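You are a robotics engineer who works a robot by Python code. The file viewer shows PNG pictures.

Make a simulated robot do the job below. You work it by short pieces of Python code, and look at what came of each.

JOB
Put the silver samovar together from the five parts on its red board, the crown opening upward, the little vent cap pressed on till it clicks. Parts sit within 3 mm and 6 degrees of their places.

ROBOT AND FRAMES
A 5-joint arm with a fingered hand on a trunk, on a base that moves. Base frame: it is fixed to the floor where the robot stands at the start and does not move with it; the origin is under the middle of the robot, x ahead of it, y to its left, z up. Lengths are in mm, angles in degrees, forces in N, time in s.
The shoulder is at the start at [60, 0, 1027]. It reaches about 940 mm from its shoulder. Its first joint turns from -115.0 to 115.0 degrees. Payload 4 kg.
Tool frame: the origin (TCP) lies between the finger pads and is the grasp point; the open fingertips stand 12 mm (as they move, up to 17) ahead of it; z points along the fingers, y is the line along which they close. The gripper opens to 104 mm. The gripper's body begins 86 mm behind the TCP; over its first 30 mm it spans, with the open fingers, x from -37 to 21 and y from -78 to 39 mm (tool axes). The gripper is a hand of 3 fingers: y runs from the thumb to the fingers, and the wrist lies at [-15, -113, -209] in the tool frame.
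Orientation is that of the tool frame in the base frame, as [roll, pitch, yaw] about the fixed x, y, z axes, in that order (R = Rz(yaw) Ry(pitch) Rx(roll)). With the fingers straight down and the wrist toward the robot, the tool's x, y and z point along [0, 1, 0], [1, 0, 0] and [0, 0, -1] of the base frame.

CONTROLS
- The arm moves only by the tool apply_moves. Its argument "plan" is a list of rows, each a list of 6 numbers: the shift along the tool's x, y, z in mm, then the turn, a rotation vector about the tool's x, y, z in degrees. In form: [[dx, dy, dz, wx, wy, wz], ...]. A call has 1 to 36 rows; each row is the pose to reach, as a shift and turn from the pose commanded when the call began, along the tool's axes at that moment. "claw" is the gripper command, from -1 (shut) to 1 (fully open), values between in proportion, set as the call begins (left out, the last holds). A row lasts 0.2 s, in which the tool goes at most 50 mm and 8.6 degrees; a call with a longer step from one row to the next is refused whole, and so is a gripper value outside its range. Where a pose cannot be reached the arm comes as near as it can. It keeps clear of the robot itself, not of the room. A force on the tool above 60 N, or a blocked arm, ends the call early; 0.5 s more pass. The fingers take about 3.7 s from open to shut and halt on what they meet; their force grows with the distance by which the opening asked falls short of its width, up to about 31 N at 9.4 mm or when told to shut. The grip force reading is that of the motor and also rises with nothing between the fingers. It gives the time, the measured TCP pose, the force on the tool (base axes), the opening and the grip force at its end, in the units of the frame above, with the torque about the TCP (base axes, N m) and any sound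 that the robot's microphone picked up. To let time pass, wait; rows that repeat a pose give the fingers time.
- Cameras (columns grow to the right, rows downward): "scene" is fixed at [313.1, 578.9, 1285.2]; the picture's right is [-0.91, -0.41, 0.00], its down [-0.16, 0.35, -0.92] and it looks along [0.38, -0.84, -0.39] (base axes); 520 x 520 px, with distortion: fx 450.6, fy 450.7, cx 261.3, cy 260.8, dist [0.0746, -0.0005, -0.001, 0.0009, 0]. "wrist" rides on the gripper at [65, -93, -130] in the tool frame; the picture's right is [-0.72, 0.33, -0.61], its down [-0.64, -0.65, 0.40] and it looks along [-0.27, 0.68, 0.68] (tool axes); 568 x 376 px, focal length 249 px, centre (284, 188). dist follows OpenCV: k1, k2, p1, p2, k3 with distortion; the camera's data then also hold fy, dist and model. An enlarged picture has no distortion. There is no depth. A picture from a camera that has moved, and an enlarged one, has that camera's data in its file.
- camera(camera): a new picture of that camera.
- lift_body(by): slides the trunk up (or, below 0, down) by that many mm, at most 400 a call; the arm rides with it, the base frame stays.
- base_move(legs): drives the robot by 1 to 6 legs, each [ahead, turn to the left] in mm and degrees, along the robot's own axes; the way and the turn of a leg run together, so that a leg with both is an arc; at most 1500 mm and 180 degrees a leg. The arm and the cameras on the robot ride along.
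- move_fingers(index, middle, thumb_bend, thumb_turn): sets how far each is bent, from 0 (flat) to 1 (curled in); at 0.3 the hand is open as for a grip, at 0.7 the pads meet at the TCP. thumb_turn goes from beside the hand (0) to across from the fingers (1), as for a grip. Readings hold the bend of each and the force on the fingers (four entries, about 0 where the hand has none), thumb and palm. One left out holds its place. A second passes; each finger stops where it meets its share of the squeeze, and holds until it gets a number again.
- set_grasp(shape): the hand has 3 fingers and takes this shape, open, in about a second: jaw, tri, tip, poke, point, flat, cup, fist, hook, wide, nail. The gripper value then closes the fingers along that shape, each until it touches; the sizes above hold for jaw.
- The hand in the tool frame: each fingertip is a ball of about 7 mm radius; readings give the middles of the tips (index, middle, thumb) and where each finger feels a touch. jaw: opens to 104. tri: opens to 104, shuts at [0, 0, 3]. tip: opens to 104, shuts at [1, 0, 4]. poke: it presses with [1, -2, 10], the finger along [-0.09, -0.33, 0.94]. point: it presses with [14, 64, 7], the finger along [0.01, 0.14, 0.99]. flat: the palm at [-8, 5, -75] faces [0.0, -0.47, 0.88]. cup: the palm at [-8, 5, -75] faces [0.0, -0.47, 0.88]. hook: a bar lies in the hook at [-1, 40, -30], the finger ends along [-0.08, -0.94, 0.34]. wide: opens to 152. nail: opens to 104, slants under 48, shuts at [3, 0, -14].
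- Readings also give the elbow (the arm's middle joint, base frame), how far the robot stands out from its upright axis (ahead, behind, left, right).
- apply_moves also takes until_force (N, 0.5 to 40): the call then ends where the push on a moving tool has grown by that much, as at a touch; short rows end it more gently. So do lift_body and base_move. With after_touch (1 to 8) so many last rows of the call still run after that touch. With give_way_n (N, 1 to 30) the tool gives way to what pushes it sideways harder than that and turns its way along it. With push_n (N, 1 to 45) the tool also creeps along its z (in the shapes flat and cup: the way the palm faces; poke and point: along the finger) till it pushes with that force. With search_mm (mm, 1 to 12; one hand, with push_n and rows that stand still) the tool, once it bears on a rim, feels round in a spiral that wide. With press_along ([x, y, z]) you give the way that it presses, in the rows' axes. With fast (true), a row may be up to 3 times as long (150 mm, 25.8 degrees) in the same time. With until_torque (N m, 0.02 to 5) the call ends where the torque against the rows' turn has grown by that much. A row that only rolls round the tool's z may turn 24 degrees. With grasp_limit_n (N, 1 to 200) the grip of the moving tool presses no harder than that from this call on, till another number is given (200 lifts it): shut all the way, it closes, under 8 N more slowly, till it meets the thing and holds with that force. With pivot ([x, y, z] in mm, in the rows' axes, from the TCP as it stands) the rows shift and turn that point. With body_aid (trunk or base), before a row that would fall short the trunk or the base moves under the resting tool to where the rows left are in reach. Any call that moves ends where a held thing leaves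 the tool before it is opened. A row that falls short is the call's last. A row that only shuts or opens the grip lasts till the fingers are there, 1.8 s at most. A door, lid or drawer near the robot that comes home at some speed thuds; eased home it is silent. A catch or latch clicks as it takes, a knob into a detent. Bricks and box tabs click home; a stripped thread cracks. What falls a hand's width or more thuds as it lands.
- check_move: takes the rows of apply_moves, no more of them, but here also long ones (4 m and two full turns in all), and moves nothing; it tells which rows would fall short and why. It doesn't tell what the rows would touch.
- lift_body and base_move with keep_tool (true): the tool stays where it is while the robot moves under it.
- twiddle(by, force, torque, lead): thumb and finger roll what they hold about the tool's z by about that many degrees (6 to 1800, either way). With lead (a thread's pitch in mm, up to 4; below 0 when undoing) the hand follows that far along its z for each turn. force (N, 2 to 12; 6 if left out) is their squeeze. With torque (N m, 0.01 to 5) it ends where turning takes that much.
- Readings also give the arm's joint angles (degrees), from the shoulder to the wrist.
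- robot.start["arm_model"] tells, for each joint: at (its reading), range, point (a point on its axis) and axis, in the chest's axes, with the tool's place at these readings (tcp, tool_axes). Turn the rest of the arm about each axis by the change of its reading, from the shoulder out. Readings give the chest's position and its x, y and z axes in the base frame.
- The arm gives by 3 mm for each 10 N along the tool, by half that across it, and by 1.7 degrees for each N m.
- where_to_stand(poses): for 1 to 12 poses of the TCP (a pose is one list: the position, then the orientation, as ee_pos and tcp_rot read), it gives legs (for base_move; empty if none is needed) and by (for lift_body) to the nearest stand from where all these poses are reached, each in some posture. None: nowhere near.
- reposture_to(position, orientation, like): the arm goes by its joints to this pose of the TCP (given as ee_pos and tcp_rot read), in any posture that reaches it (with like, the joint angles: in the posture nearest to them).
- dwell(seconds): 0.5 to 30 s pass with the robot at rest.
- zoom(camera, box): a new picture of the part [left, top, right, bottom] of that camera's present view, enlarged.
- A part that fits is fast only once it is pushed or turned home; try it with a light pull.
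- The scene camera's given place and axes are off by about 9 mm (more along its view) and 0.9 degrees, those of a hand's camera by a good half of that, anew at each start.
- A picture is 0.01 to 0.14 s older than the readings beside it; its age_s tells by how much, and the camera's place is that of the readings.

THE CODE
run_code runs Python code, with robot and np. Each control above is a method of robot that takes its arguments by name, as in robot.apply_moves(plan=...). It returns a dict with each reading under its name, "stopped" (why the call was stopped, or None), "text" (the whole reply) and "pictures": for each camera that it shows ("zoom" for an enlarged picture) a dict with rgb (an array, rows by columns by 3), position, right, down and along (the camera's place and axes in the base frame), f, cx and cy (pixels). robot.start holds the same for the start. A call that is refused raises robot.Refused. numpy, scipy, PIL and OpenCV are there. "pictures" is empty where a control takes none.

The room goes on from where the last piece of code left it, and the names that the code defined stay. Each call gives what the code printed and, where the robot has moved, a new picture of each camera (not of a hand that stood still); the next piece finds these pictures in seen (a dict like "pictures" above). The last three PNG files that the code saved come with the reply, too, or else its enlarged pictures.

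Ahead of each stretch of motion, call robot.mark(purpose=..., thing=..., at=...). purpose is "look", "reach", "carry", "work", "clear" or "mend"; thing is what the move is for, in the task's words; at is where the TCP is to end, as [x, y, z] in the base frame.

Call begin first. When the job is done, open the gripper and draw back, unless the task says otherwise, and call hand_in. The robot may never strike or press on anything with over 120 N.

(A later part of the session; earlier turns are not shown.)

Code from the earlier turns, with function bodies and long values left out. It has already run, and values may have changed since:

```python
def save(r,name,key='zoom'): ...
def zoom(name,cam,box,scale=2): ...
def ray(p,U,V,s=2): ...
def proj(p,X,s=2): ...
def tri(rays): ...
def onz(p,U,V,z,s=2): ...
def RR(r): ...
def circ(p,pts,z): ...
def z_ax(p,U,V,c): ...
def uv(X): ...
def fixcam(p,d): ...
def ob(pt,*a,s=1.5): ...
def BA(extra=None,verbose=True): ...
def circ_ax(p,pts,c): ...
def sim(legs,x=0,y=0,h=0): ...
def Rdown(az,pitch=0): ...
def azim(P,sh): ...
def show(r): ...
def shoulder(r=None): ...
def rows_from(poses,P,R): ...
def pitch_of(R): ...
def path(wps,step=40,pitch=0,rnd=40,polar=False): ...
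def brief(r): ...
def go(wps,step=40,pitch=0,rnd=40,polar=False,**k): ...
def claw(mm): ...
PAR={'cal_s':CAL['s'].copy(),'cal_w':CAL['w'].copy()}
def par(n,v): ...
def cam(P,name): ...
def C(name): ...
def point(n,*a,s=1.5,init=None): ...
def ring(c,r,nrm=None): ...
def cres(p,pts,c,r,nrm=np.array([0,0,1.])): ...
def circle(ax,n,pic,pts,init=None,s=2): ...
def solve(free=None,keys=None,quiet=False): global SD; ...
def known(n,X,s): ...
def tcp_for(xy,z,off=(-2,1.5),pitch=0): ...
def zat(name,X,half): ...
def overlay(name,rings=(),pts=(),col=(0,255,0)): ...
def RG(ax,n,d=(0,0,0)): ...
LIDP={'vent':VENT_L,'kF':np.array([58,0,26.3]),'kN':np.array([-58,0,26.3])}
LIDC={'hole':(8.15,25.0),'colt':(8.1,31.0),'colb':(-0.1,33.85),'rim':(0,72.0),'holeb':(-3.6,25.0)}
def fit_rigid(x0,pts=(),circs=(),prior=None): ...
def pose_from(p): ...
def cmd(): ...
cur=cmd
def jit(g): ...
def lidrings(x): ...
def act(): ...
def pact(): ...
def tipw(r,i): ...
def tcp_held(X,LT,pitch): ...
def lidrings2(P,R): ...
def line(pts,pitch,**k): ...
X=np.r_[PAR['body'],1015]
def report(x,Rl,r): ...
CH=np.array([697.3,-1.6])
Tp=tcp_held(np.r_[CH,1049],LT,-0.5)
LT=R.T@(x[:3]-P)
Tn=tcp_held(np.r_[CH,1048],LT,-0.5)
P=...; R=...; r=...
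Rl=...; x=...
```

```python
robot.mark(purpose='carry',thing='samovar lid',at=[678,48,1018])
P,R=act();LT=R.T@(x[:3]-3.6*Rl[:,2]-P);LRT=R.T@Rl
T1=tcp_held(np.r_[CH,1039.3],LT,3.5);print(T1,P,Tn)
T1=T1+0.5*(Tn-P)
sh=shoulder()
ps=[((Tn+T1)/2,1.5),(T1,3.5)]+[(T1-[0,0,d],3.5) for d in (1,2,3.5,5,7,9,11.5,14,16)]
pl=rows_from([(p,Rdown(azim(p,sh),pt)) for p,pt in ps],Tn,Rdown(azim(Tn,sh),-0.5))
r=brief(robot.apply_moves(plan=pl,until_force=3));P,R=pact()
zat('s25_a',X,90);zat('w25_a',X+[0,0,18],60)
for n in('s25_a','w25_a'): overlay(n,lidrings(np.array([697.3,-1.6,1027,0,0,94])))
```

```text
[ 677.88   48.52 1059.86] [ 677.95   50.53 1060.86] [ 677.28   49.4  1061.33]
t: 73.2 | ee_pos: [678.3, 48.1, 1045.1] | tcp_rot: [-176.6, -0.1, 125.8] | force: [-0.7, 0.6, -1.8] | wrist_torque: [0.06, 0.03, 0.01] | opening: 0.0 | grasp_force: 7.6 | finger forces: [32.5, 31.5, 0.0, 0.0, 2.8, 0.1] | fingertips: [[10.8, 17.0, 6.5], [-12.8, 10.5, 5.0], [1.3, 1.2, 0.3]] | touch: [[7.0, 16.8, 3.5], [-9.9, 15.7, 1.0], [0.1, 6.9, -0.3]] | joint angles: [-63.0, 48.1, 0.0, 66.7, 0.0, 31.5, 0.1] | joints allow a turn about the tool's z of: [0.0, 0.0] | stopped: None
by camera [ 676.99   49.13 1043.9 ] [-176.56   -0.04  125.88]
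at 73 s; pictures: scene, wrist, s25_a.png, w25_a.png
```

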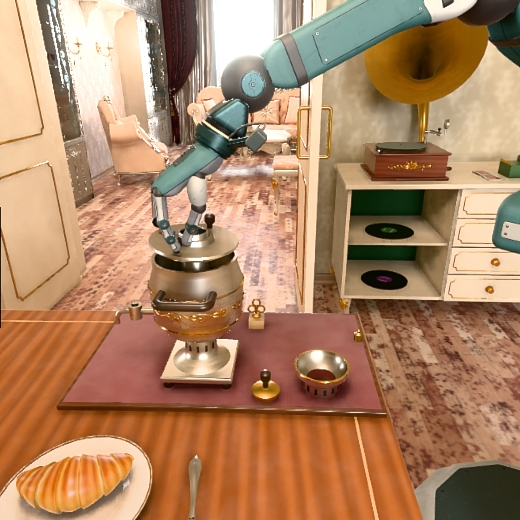

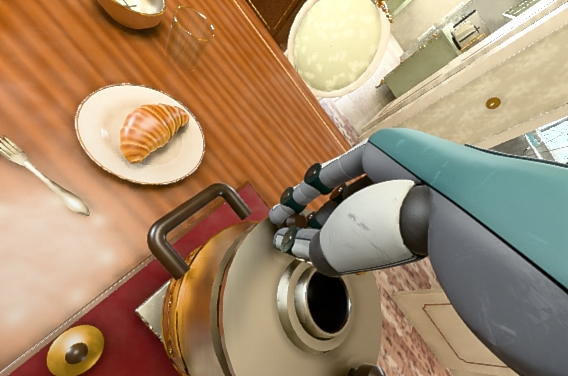

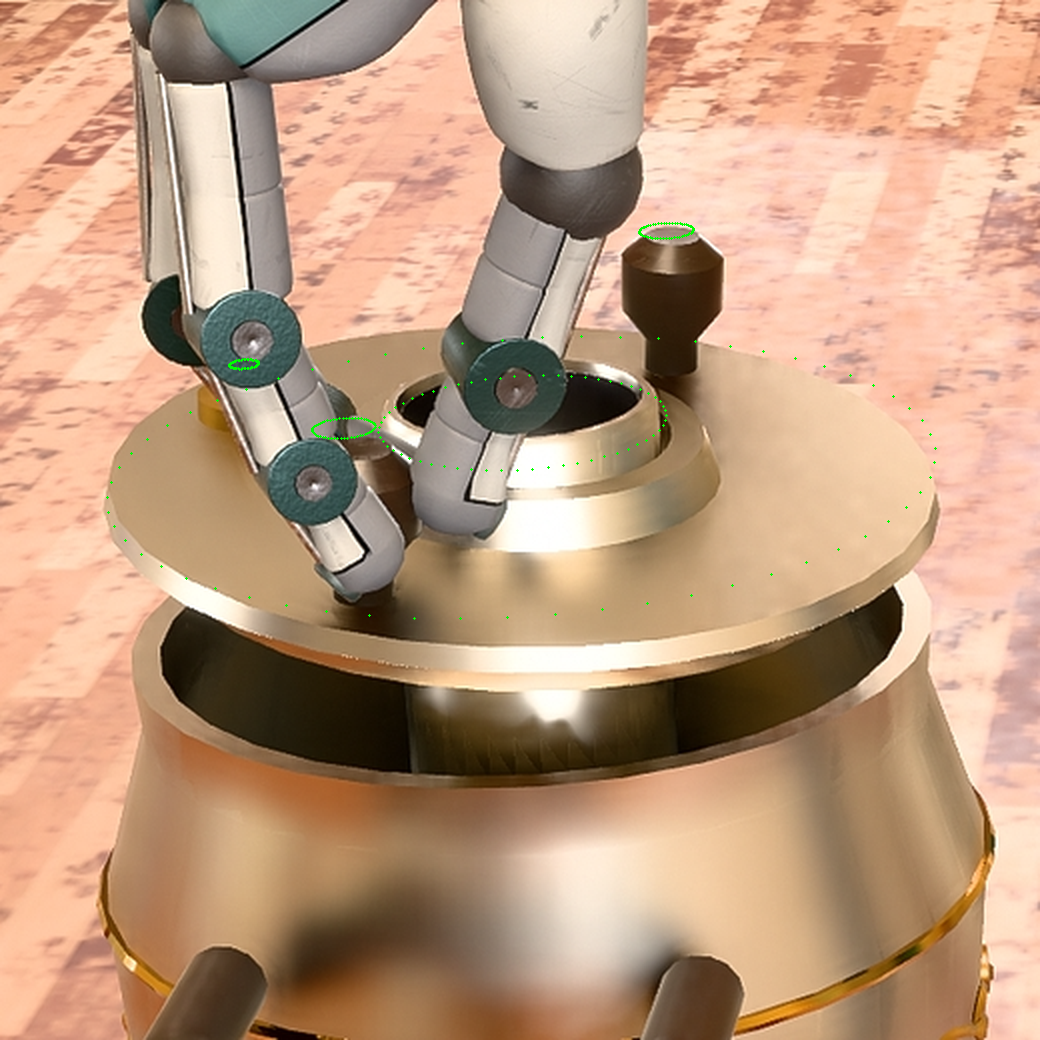

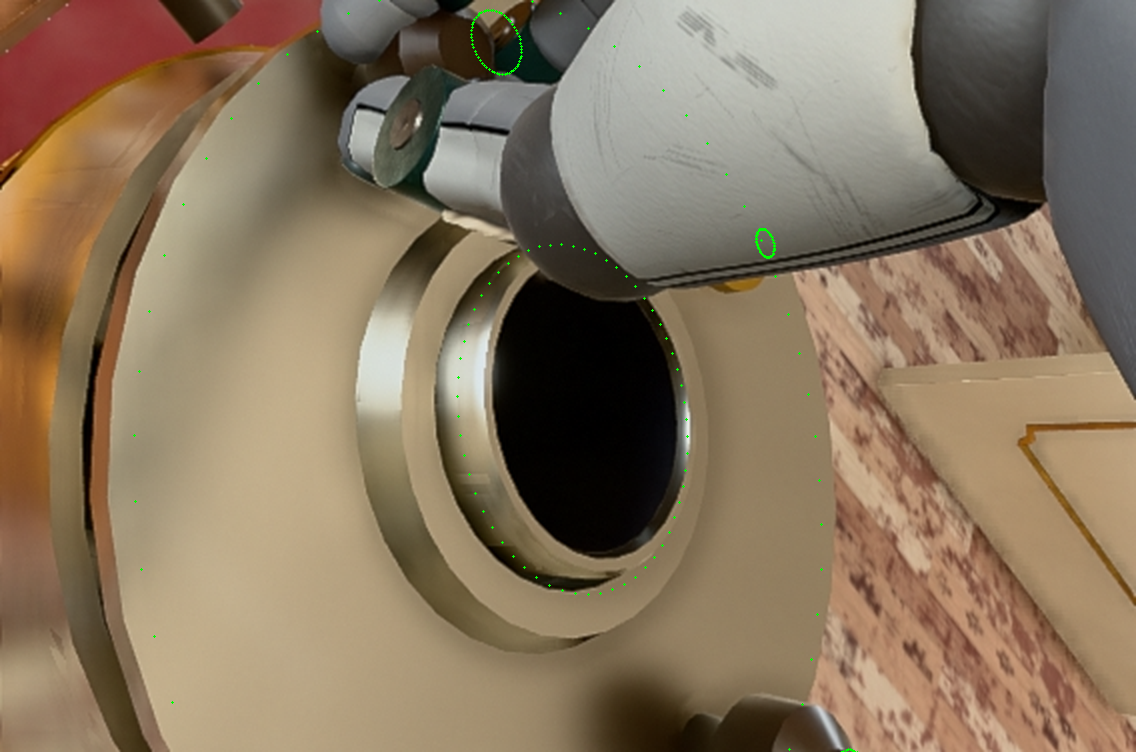

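```python
P,R=cur();print(P)
zs=[1041,1037,1033,1030,1027.5,1025.5,1024,1022.5,1021.3,1020.3,1019.5]
r=line([[P[0]+0.2,P[1]+0.2,z] for z in zs],4.0,until_force=4);P,R=pact()
S26=r
zat('s26_a',X,90);zat('w26_a',X-[0,0,8],75)
for n in('s26_a','w26_a'): overlay(n,lidrings(np.array([697.3,-1.6,1000.7,0,0,94])))
```

```text
[ 677.74   48.01 1044.37]
t: 76.2 | ee_pos: [677.2, 49.9, 1022.5] | tcp_rot: [-176.1, 0.0, 125.9] | force: [-0.7, 1.4, 0.0] | wrist_torque: [0.09, 0.09, -0.04] | opening: 0.0 | grasp_force: 8.2 | finger forces: [32.9, 31.7, 0.0, 0.0, 2.8, 0.0] | fingertips: [[10.8, 17.0, 6.5], [-12.8, 10.5, 5.0], [1.3, 1.2, 0.3]] | touch: [[7.7, 16.8, 4.5], [-9.5, 16.4, -0.2], [0.1, 7.8, -0.3]] | joint angles: [-63.1, 50.3, 0.0, 66.5, 0.0, 30.1, 0.1] | joints allow a turn about the tool's z of: [0.0, 0.0] | stopped in row 11: the force on the tool changed by as much as was asked; the commanded pose now lies on the row's line, as far along as the tool got | stopped: stopped in row 11: the force on the tool changed by as much as was asked; the commanded pose now lies on the row's line, as far along as the tool got
by camera [ 677.16   48.95 1021.51] [-175.97    0.04  125.94]
at 76 s; pictures: scene, wrist, s26_a.png, w26_a.png
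```

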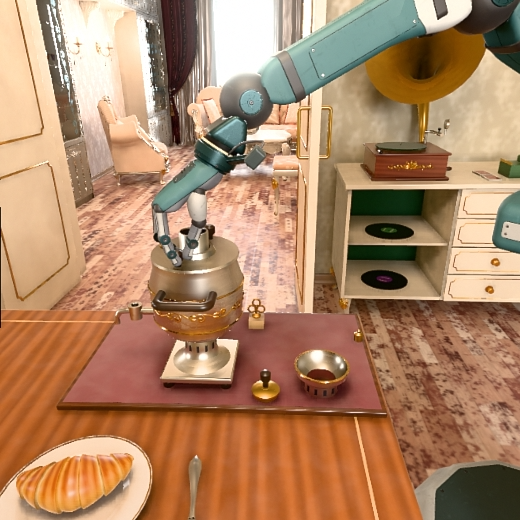

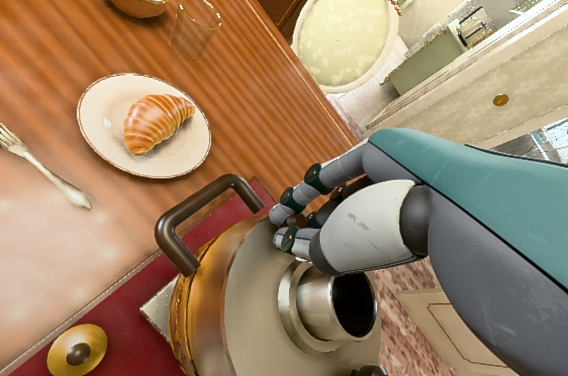

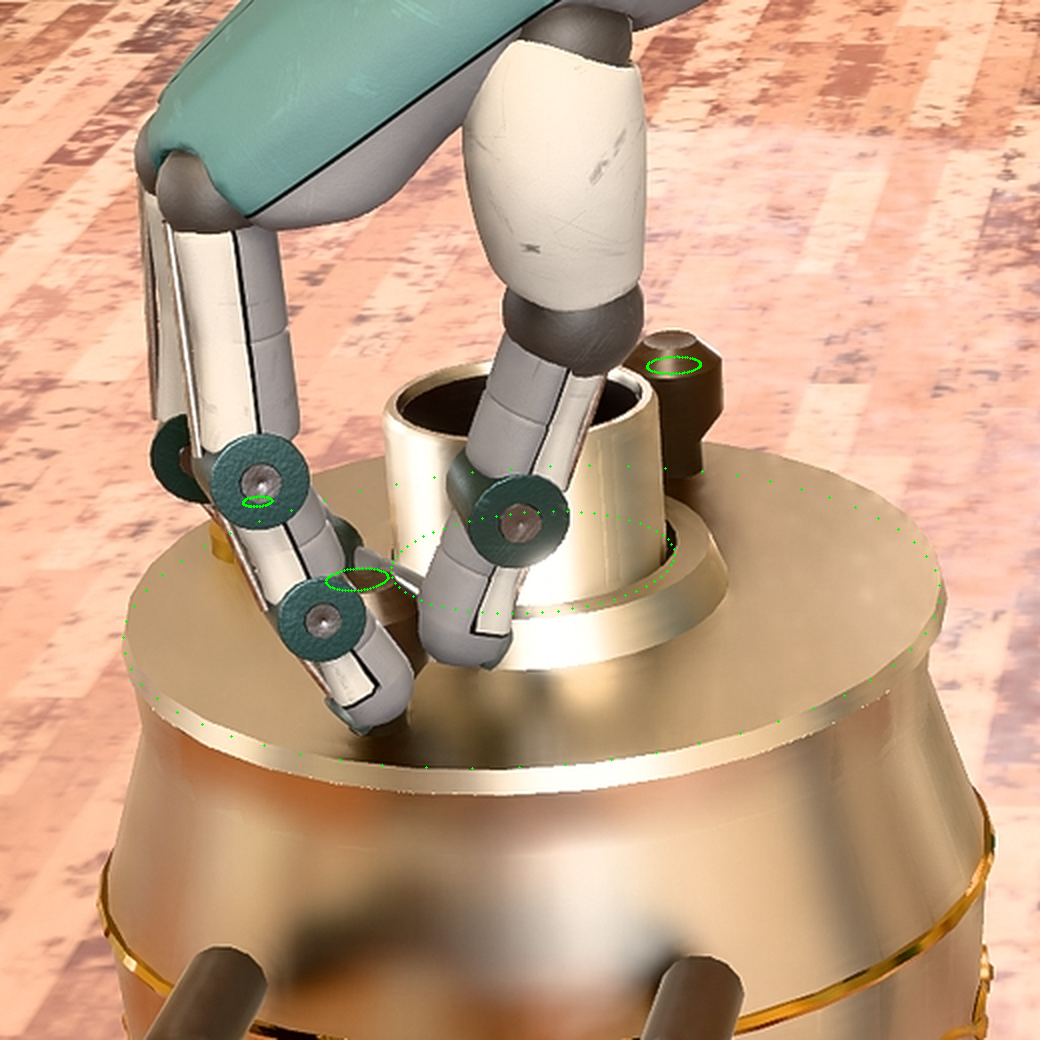

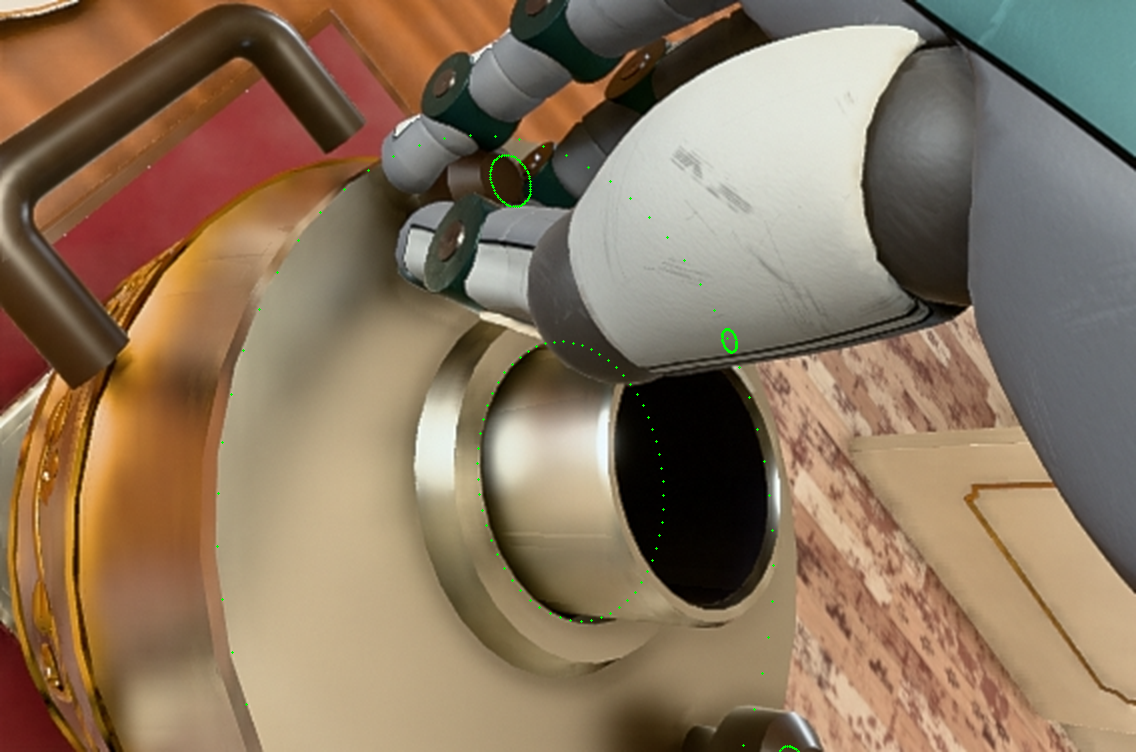

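```python
robot.mark(purpose='clear',thing='samovar lid',at=[677,49,1075])
b=r['bend'];print(b)
r=brief(robot.move_fingers(index=round(b[0]-0.10,2),thumb_bend=0.62));P,R=pact();print(r['bend'])
zat('s27_a',X,90);zat('w27_a',X-[0,0,8],75)
for n in('s27_a','w27_a'): overlay(n,lidrings(np.array([697.3,-1.6,1000.7,0,0,94]))+[RG('body','chim_i')])
```

```text
[0.6, 0.67, 0.7, 1.0]
t: 78.2 | ee_pos: [678.2, 46.0, 1021.0] | tcp_rot: [-176.0, 0.0, 125.8] | force: [0.9, -2.2, -0.9] | mean force: [0.36, -0.74, -0.44] | wrist_torque: [0.02, 0.02, -0.06] | opening: 25.4 | grasp_force: 1.2 | finger forces: [0.1, 2.0, 0.0, 0.0, 0.0, 0.0] | fingertips: [[11.9, 28.1, 7.3], [-13.5, 10.2, 4.3], [0.3, -9.2, 1.9]] | touch: [-, [-8.0, 17.4, 0.2], -] | joint angles: [-62.9, 50.3, 0.0, 66.6, 0.0, 30.1, 0.0] | stopped: None
by camera [ 677.53   48.16 1020.79] [-175.98    0.01  125.79]
[0.5, 0.67, 0.65, 1.0]
at 78 s; pictures: scene, wrist, s27_a.png, w27_a.png
```

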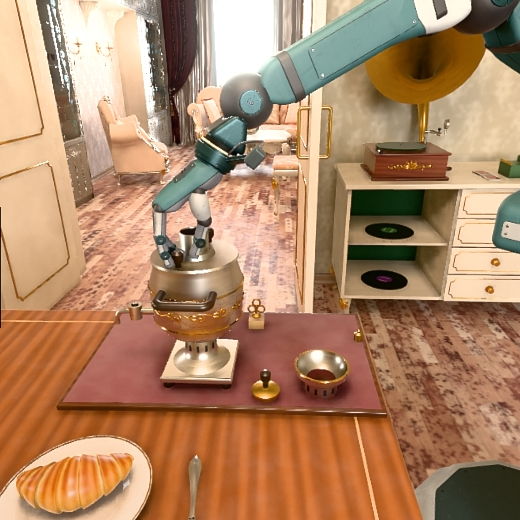

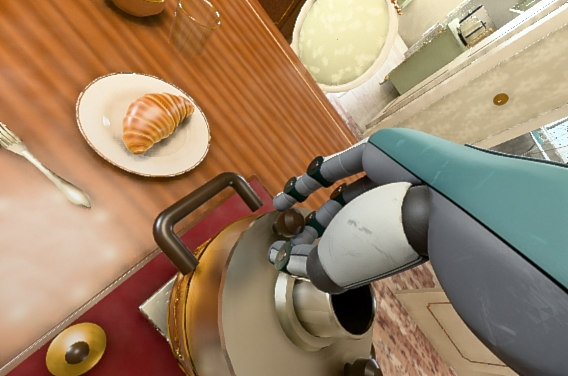

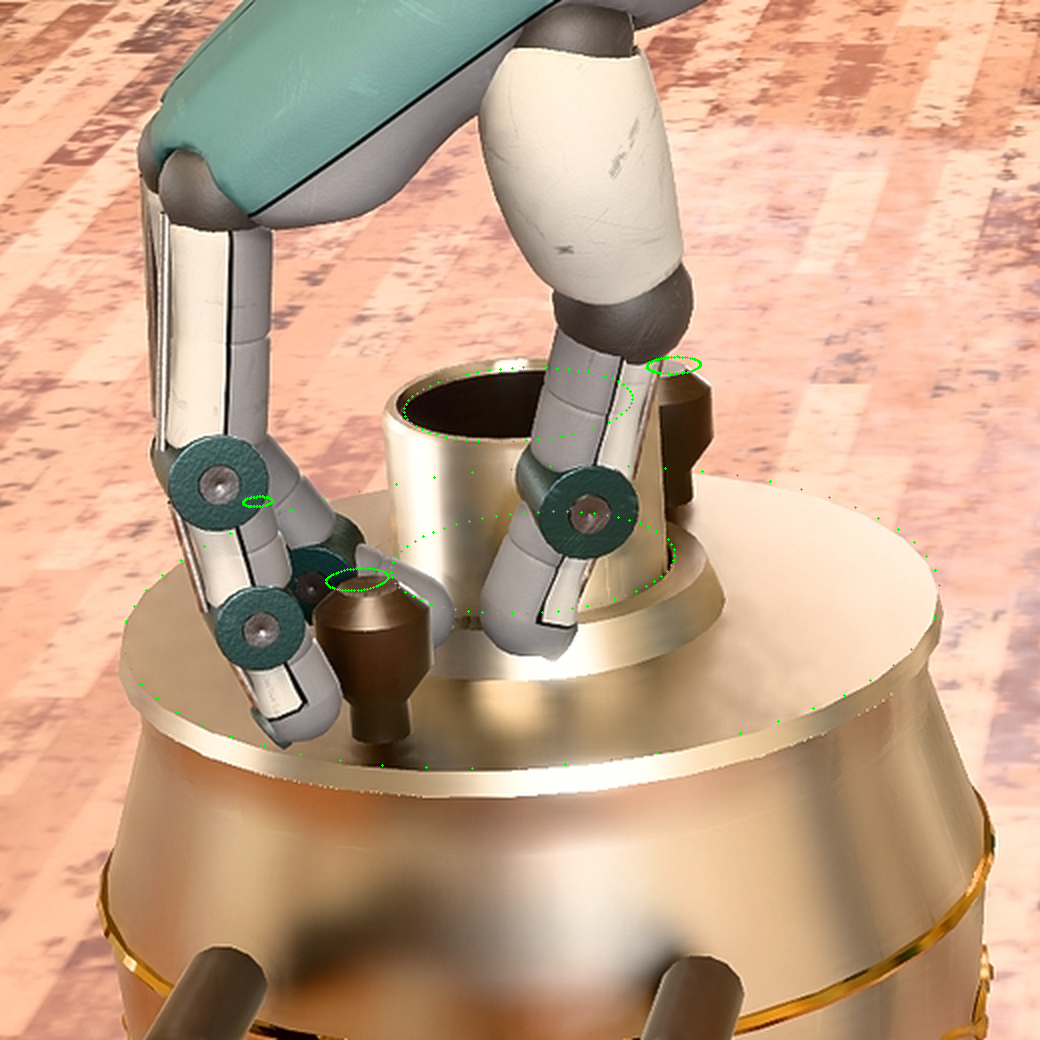

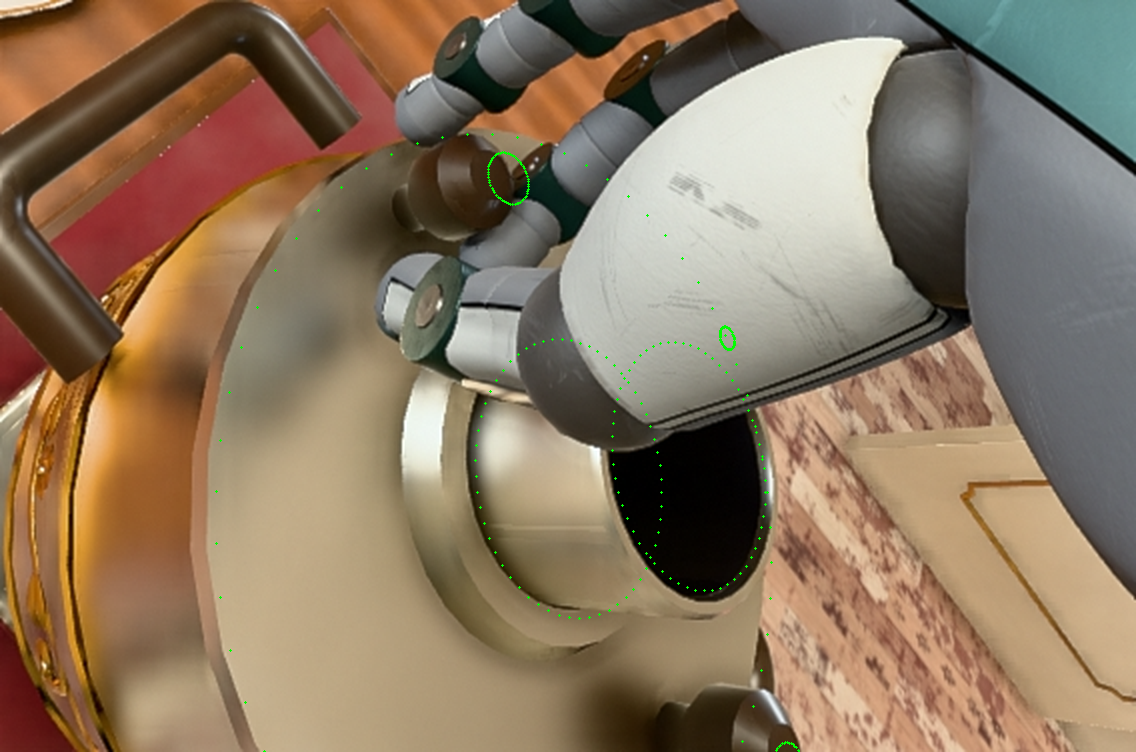

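```python
x,Rl=fit_rigid([697,-1,1000,0,0,96],pts=[(LIDP['kF'],'s27_a',367,586),(LIDP['kF'],'w27_a',492,186)],
 circs=[(LIDC['rim'],'s27_a',[(119,655),(140,700),(200,735),(300,762),(450,771),(600,762),(730,738),(840,700),(915,655),(942,610),(925,555),(860,510),(760,483),(340,497),(170,570)]),(LIDC['rim'],'w27_a',[(205,545),(208,460),(219,375),(240,295),(270,235),(212,635),(232,715)])],prior=np.array([99,99,99,.1,.1,99]))
LID4=x;k=(x[:3]+Rl@LIDP['kF']);print(k)
kend=CH+58*np.array([np.cos(np.radians(22)),np.sin(np.radians(22))])
Te=tcp_for(kend,1020.5,off=(-1.5,1.5),pitch=4)
robot.mark(purpose='mend',thing='samovar lid',at=[float(v) for v in Te])
P,R=cur();Tk=tcp_for(k[:2],1020.5,off=(-1.5,1.5),pitch=4);print(P,Tk,Te,robot.check_move(plan=path([Te],pitch=4))['text'])
Rz=Rdown(35.8);d=Rz.T@(Tk-P);print(d)
r=line([P+Rz@[d[0]*a,d[1]*b_,d[2]*b_] for a,b_ in ((-.3,.1),(-.3,.25),(-.3,.45),(0,.65),(.5,.85),(1,1))],4,claw=claw(27));pact()
zat('s28_a',k,45);zat('w28_a',k,40)
```

```text
fit [ 695.53    1.36 1001.34   -0.03    0.05   96.2 ] +- [0.19 0.31 0.2  0.08 0.09 0.3 ] rms 2.4738763013843346
[ 689.29   59.04 1027.61]
[ 678.05   48.25 1021.77] [ 687.2    59.37 1020.5 ] [ 749.02   20.64 1020.5 ] every row is in reach
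fingertips at the last pose, as now bent (base frame): [[767.0, 46.0, 1011.0], [764.0, 14.0, 1015.0], [741.0, 16.0, 1019.0]]
[ 3.66 13.92  1.27]
t: 79.8 | ee_pos: [687.1, 60.3, 1021.7] | tcp_rot: [-176.1, -0.1, 125.8] | force: [0.2, 0.5, -0.1] | wrist_torque: [-0.02, 0.0, -0.03] | opening: 26.2 | grasp_force: 0.1 | finger forces: [0.1, 0.0, 0.0, 0.1, 0.0, 0.0] | fingertips: [[6.0, 19.0, 3.4], [-11.0, 20.7, 4.4], [-0.7, -20.9, 3.0]] | joint angles: [-63.3, 53.2, 0.0, 61.1, 0.0, 32.7, 0.2] | joints allow a turn about the tool's z of: [0.0, 0.0] | stopped: None
by camera [ 687.09   59.07 1021.67] [-175.98   -0.09  125.96]
at 80 s; pictures: scene, wrist, s28_a.png, w28_a.png
```

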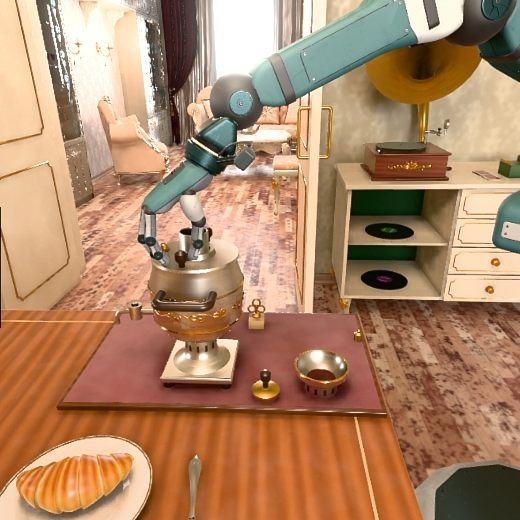

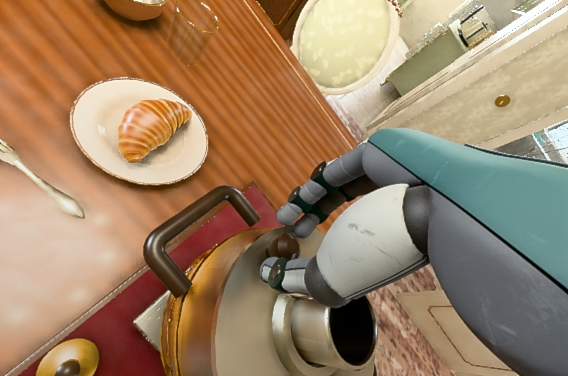

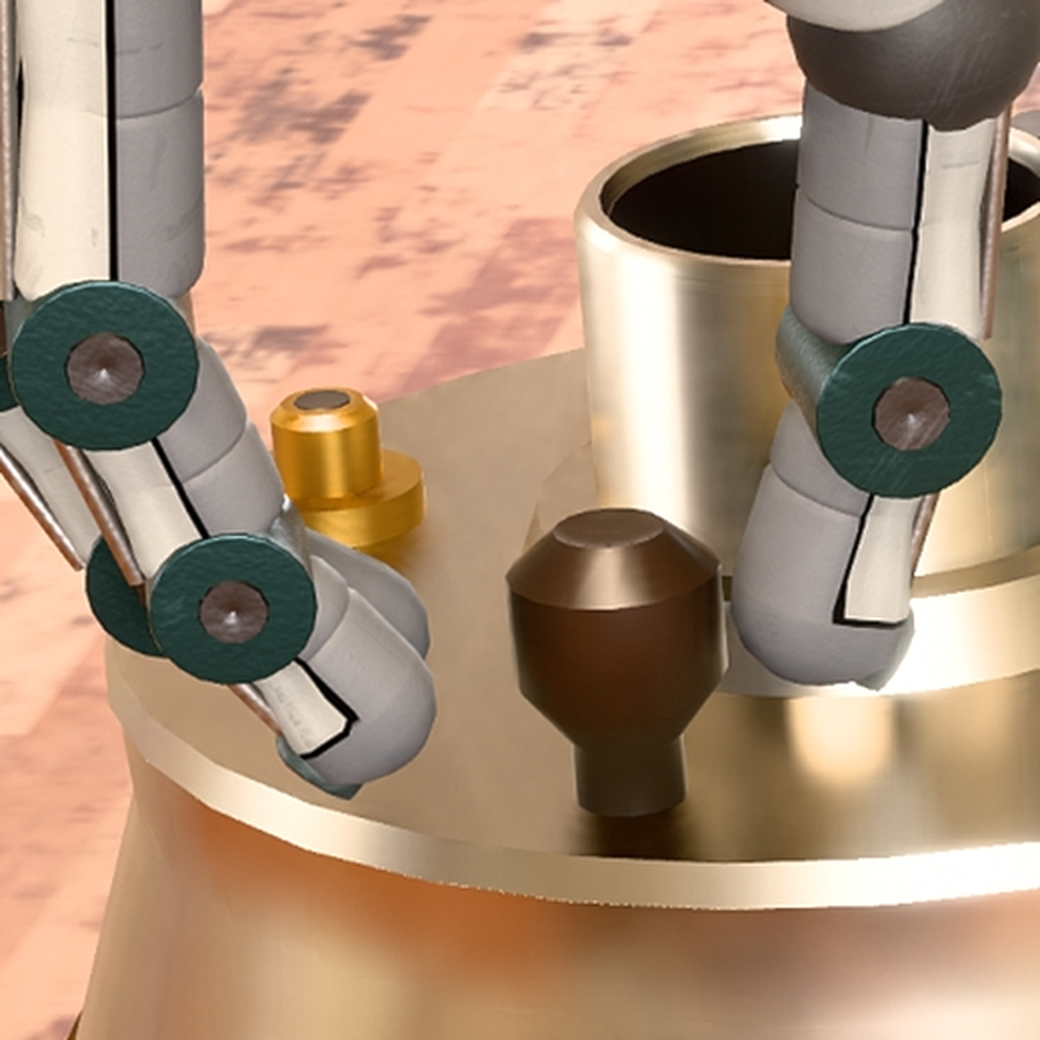

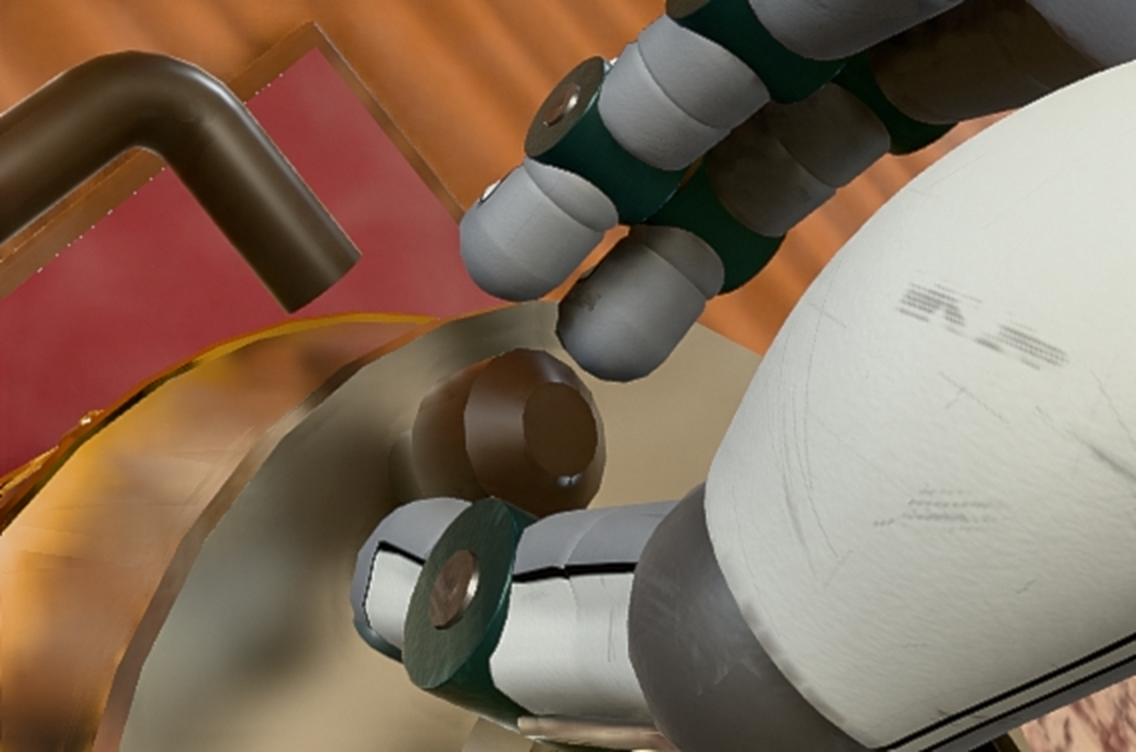

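```python
k,e_=tri([ray(C('s28_a'),607,528),ray(C('w28_a'),560,428)]);P,R=act();print(k,e_,R.T@(k-P),np.linalg.norm(k[:2]-CH))
r=brief(robot.apply_moves(plan=[[0]*6],claw=-1,grasp_limit_n=8))
P,R=cur();sh=shoulder();cc_=np.array([696.8,-0.6])
n=16;ts=(1-np.cos(np.pi*np.arange(1,n+1)/n))/2*0.5+0.5*np.arange(1,n+1)/n
ps=[]
for t in ts:
    a=np.radians(97+(21-97)*t);pt=4+4*t
    p=tcp_for(cc_+58*np.array([np.cos(a),np.sin(a)]),1020.3,off=(-1.7,1.3),pitch=pt);ps.append((p,Rdown(azim(p,sh),pt)))
pl=rows_from(ps,P,R);c=robot.check_move(plan=pl)['text'];print(c)
if c.startswith('every') and min(r['finger forces'][0],r['finger forces'][1])>0.5:
    r=brief(robot.apply_moves(plan=pl,until_force=8));pact()
zat('s29_a',X,90);zat('w29_a',X-[0,0,8],75)
for n in('s29_a','w29_a'): overlay(n,lidrings(np.array([697.3,-1.6,1000.7,0,0,22]))+[RG('body','chim_i')])
```

```text
[ 686.15   54.56 1026.68] [0.03531740296784828, 0.03531740296778976] [-3.09 -3.75 -4.76] 57.251597375487066
t: 81.5 | ee_pos: [687.2, 60.4, 1021.6] | tcp_rot: [-176.0, 0.0, 126.0] | force: [0.1, 0.6, 1.2] | mean force: [-0.02, -0.05, 0.14] | wrist_torque: [-0.01, 0.0, 0.02] | opening: 10.0 | grasp_force: 6.2 | finger forces: [3.4, 2.3, 0.0, 0.0, 4.9, 0.0] | fingertips: [[6.0, 7.6, 3.5], [-11.4, 8.8, 3.9], [0.3, -16.9, 3.7]] | touch: [[1.4, 5.1, 4.4], [-7.3, 4.7, 3.2], [-0.2, -11.8, 2.9]] | joint angles: [-63.3, 53.2, 0.0, 61.2, 0.0, 32.6, 0.2] | joints allow a turn about the tool's z of: [0.0, 0.0] | stopped: None
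every row is in reach
fingertips at the last pose, as now bent (base frame): [[752.0, 30.0, 1015.0], [762.0, 16.0, 1015.0], [734.0, 12.0, 1020.0]]
t: 85.7 | ee_pos: [751.0, 22.3, 1021.7] | tcp_rot: [-172.2, -0.1, 121.0] | force: [3.5, 1.7, 0.7] | wrist_torque: [0.06, -0.02, -0.07] | opening: 10.0 | grasp_force: 8.0 | finger forces: [7.8, 2.3, 0.1, 0.1, 4.7, 0.0] | fingertips: [[7.1, 11.3, 4.8], [-11.3, 8.0, 2.6], [-3.5, -15.1, 1.8]] | touch: [[4.8, 7.2, 5.0], [-6.3, 5.7, 3.3], [-2.1, -9.4, 2.2]] | joint angles: [-58.2, 65.4, 0.0, 37.0, 0.0, 48.5, 0.0] | joints allow a turn about the tool's z of: [0.0, 0.0] | stopped: None
by camera [ 750.66   21.99 1020.86] [-172.1     0.04  121.06]
at 86 s; pictures: scene, wrist, s29_a.png, w29_a.png
```

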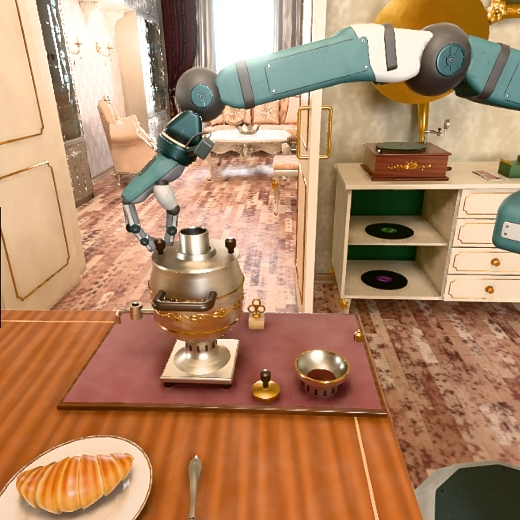

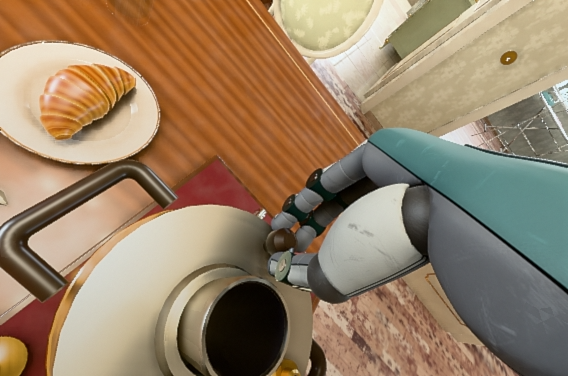

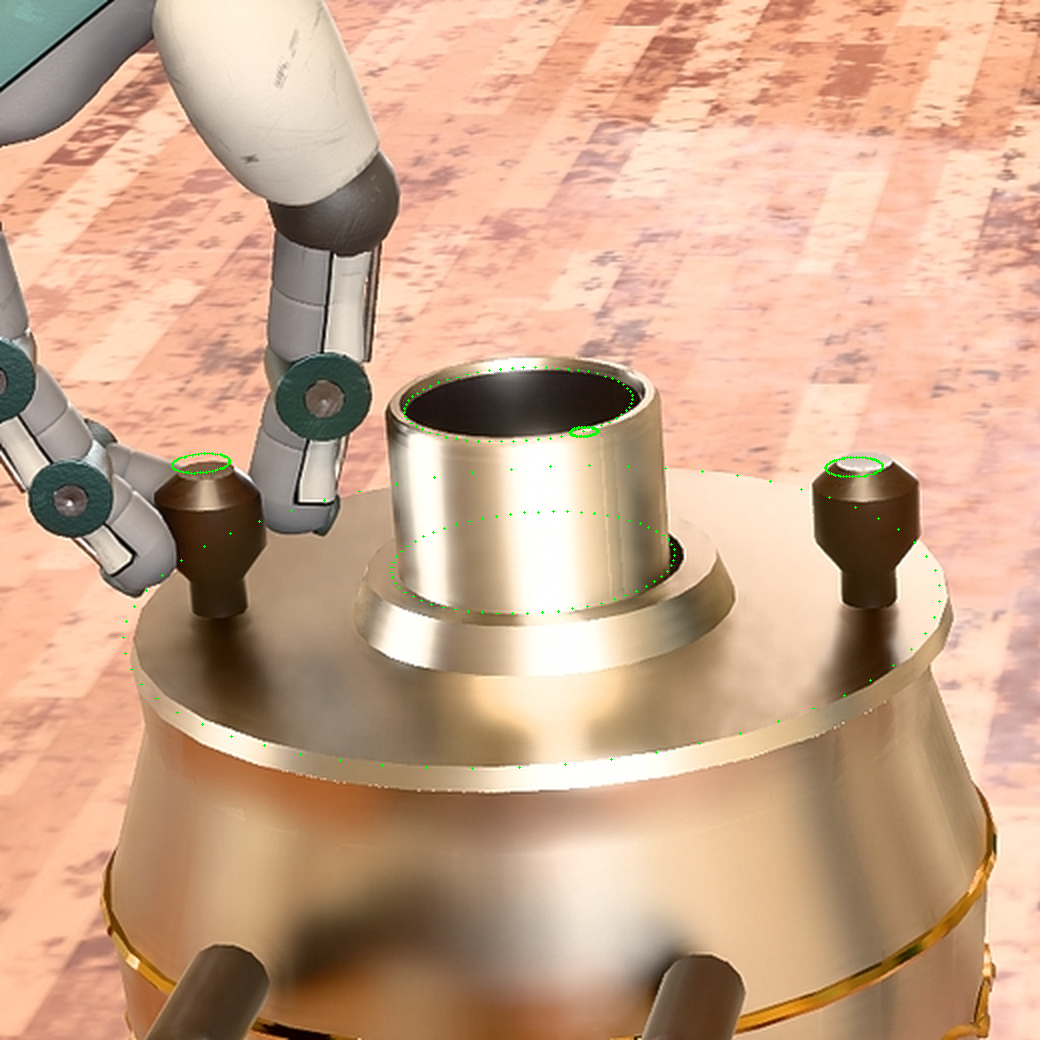

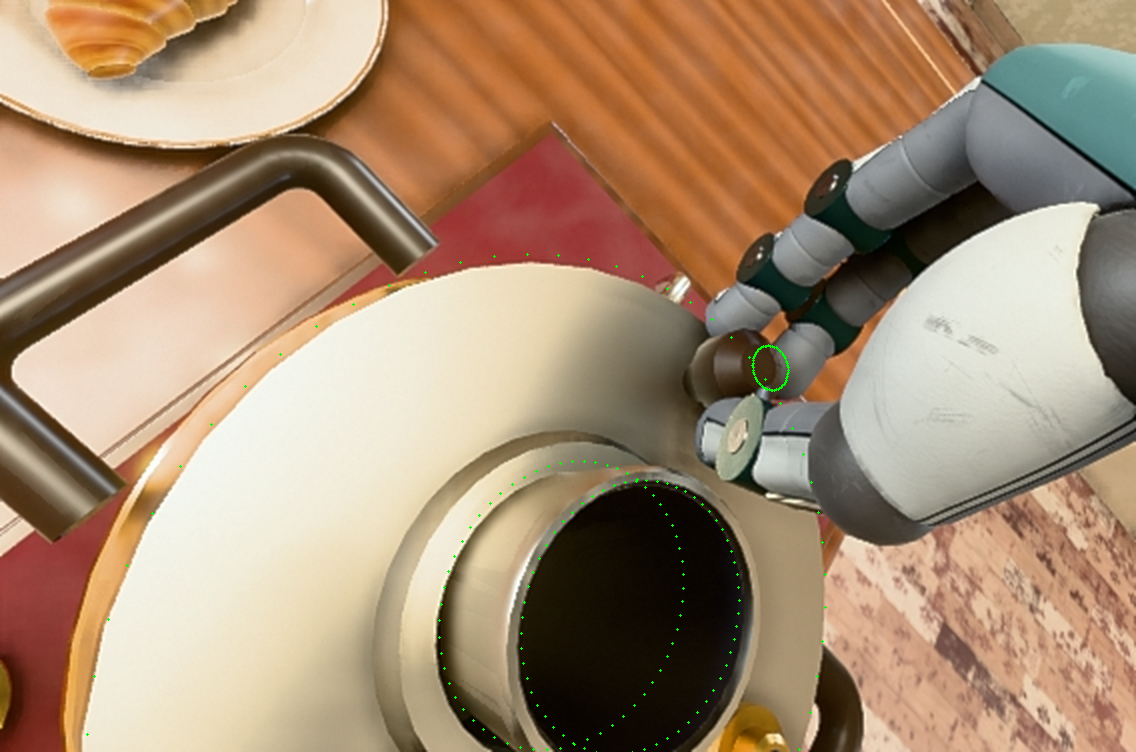

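```python
robot.mark(purpose='clear',thing='samovar lid',at=[753,24,1050])
P,R=cur();Rz=Rdown(31)
r=line([P+Rz@[0,y,0] for y in (1.5,2.5,3,3)],8,claw=claw(21));pact()
Vt=np.r_[CH+56*np.array([np.cos(np.radians(-67)),np.sin(np.radians(-67))]),1013.4]
zat('w30_v',Vt,25);zat('s30_a',X,90)
Tv=tcp_for(PAR['vcap'],786,off=(-2,1.2))
robot.mark(purpose='reach',thing='vent cap',at=[float(v) for v in Tv])
P,R=cur()
wps=[np.r_[P[:2],1080],[570,-120,1075],Tv+[4,3,120],Tv+[0,0,28]]
pl=path(wps,step=42,pitch=0,rnd=28);c=robot.check_move(plan=pl)['text'];print(len(pl),c)
if c.startswith('every') and max(r['finger forces'])<1.5:
    r=brief(robot.apply_moves(plan=pl));pact()
    K=np.r_[PAR['vcap'],795]
    zat('s31_a',K,40);zat('w31_a',K,40)
    for n in('s31_a','w31_a'): overlay(n,[RG('vcap','vcap_t'),RG('vcap','vcap_b')],[tipw(r,i) for i in range(3)])
    overlay('w30_v',[],[Vt])
```

```text
t: 86.9 | ee_pos: [751.2, 22.3, 1019.9] | tcp_rot: [-171.8, 0.0, 121.1] | force: [0.2, -0.5, -0.2] | wrist_torque: [0.0, 0.01, 0.02] | opening: 21.0 | grasp_force: 0.0 | finger forces: [0.0, 0.1, 0.1, 0.0, 0.1, 0.0] | fingertips: [[6.5, 18.1, 4.0], [-10.4, 16.6, 4.0], [-1.3, -19.1, 3.0]] | joint angles: [-58.2, 66.2, 0.0, 35.7, 0.0, 49.3, 0.0] | joints allow a turn about the tool's z of: [0.0, 0.0] | stopped: None
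by camera [ 751.52   22.31 1020.29] [-171.88    0.05  121.14]
17 every row is in reach
fingertips at the last pose, as now bent (base frame): [[470.0, -194.0, 810.0], [476.0, -210.0, 810.0], [439.0, -216.0, 811.0]]
t: 90.7 | ee_pos: [455.4, -206.9, 813.0] | tcp_rot: [-179.8, 0.0, 114.5] | force: [0.1, 0.0, -0.6] | wrist_torque: [0.0, 0.02, -0.03] | opening: 22.8 | grasp_force: 0.0 | finger forces: [0.1, 0.0, 0.1, 0.0, 0.0, 0.0] | fingertips: [[6.5, 18.1, 4.0], [-11.7, 18.0, 3.9], [-0.3, -17.8, 2.4]] | joint angles: [-51.8, 47.4, 0.0, 138.0, 0.0, -42.3, 0.1] | joints allow a turn about the tool's z of: [0.0, 0.0] | stopped: None
by camera [ 455.02 -206.96  813.7 ] [-179.88   -0.01  114.54]
at 91 s; pictures: scene, wrist, s31_a.png, w31_a.png, w30_v.png
```

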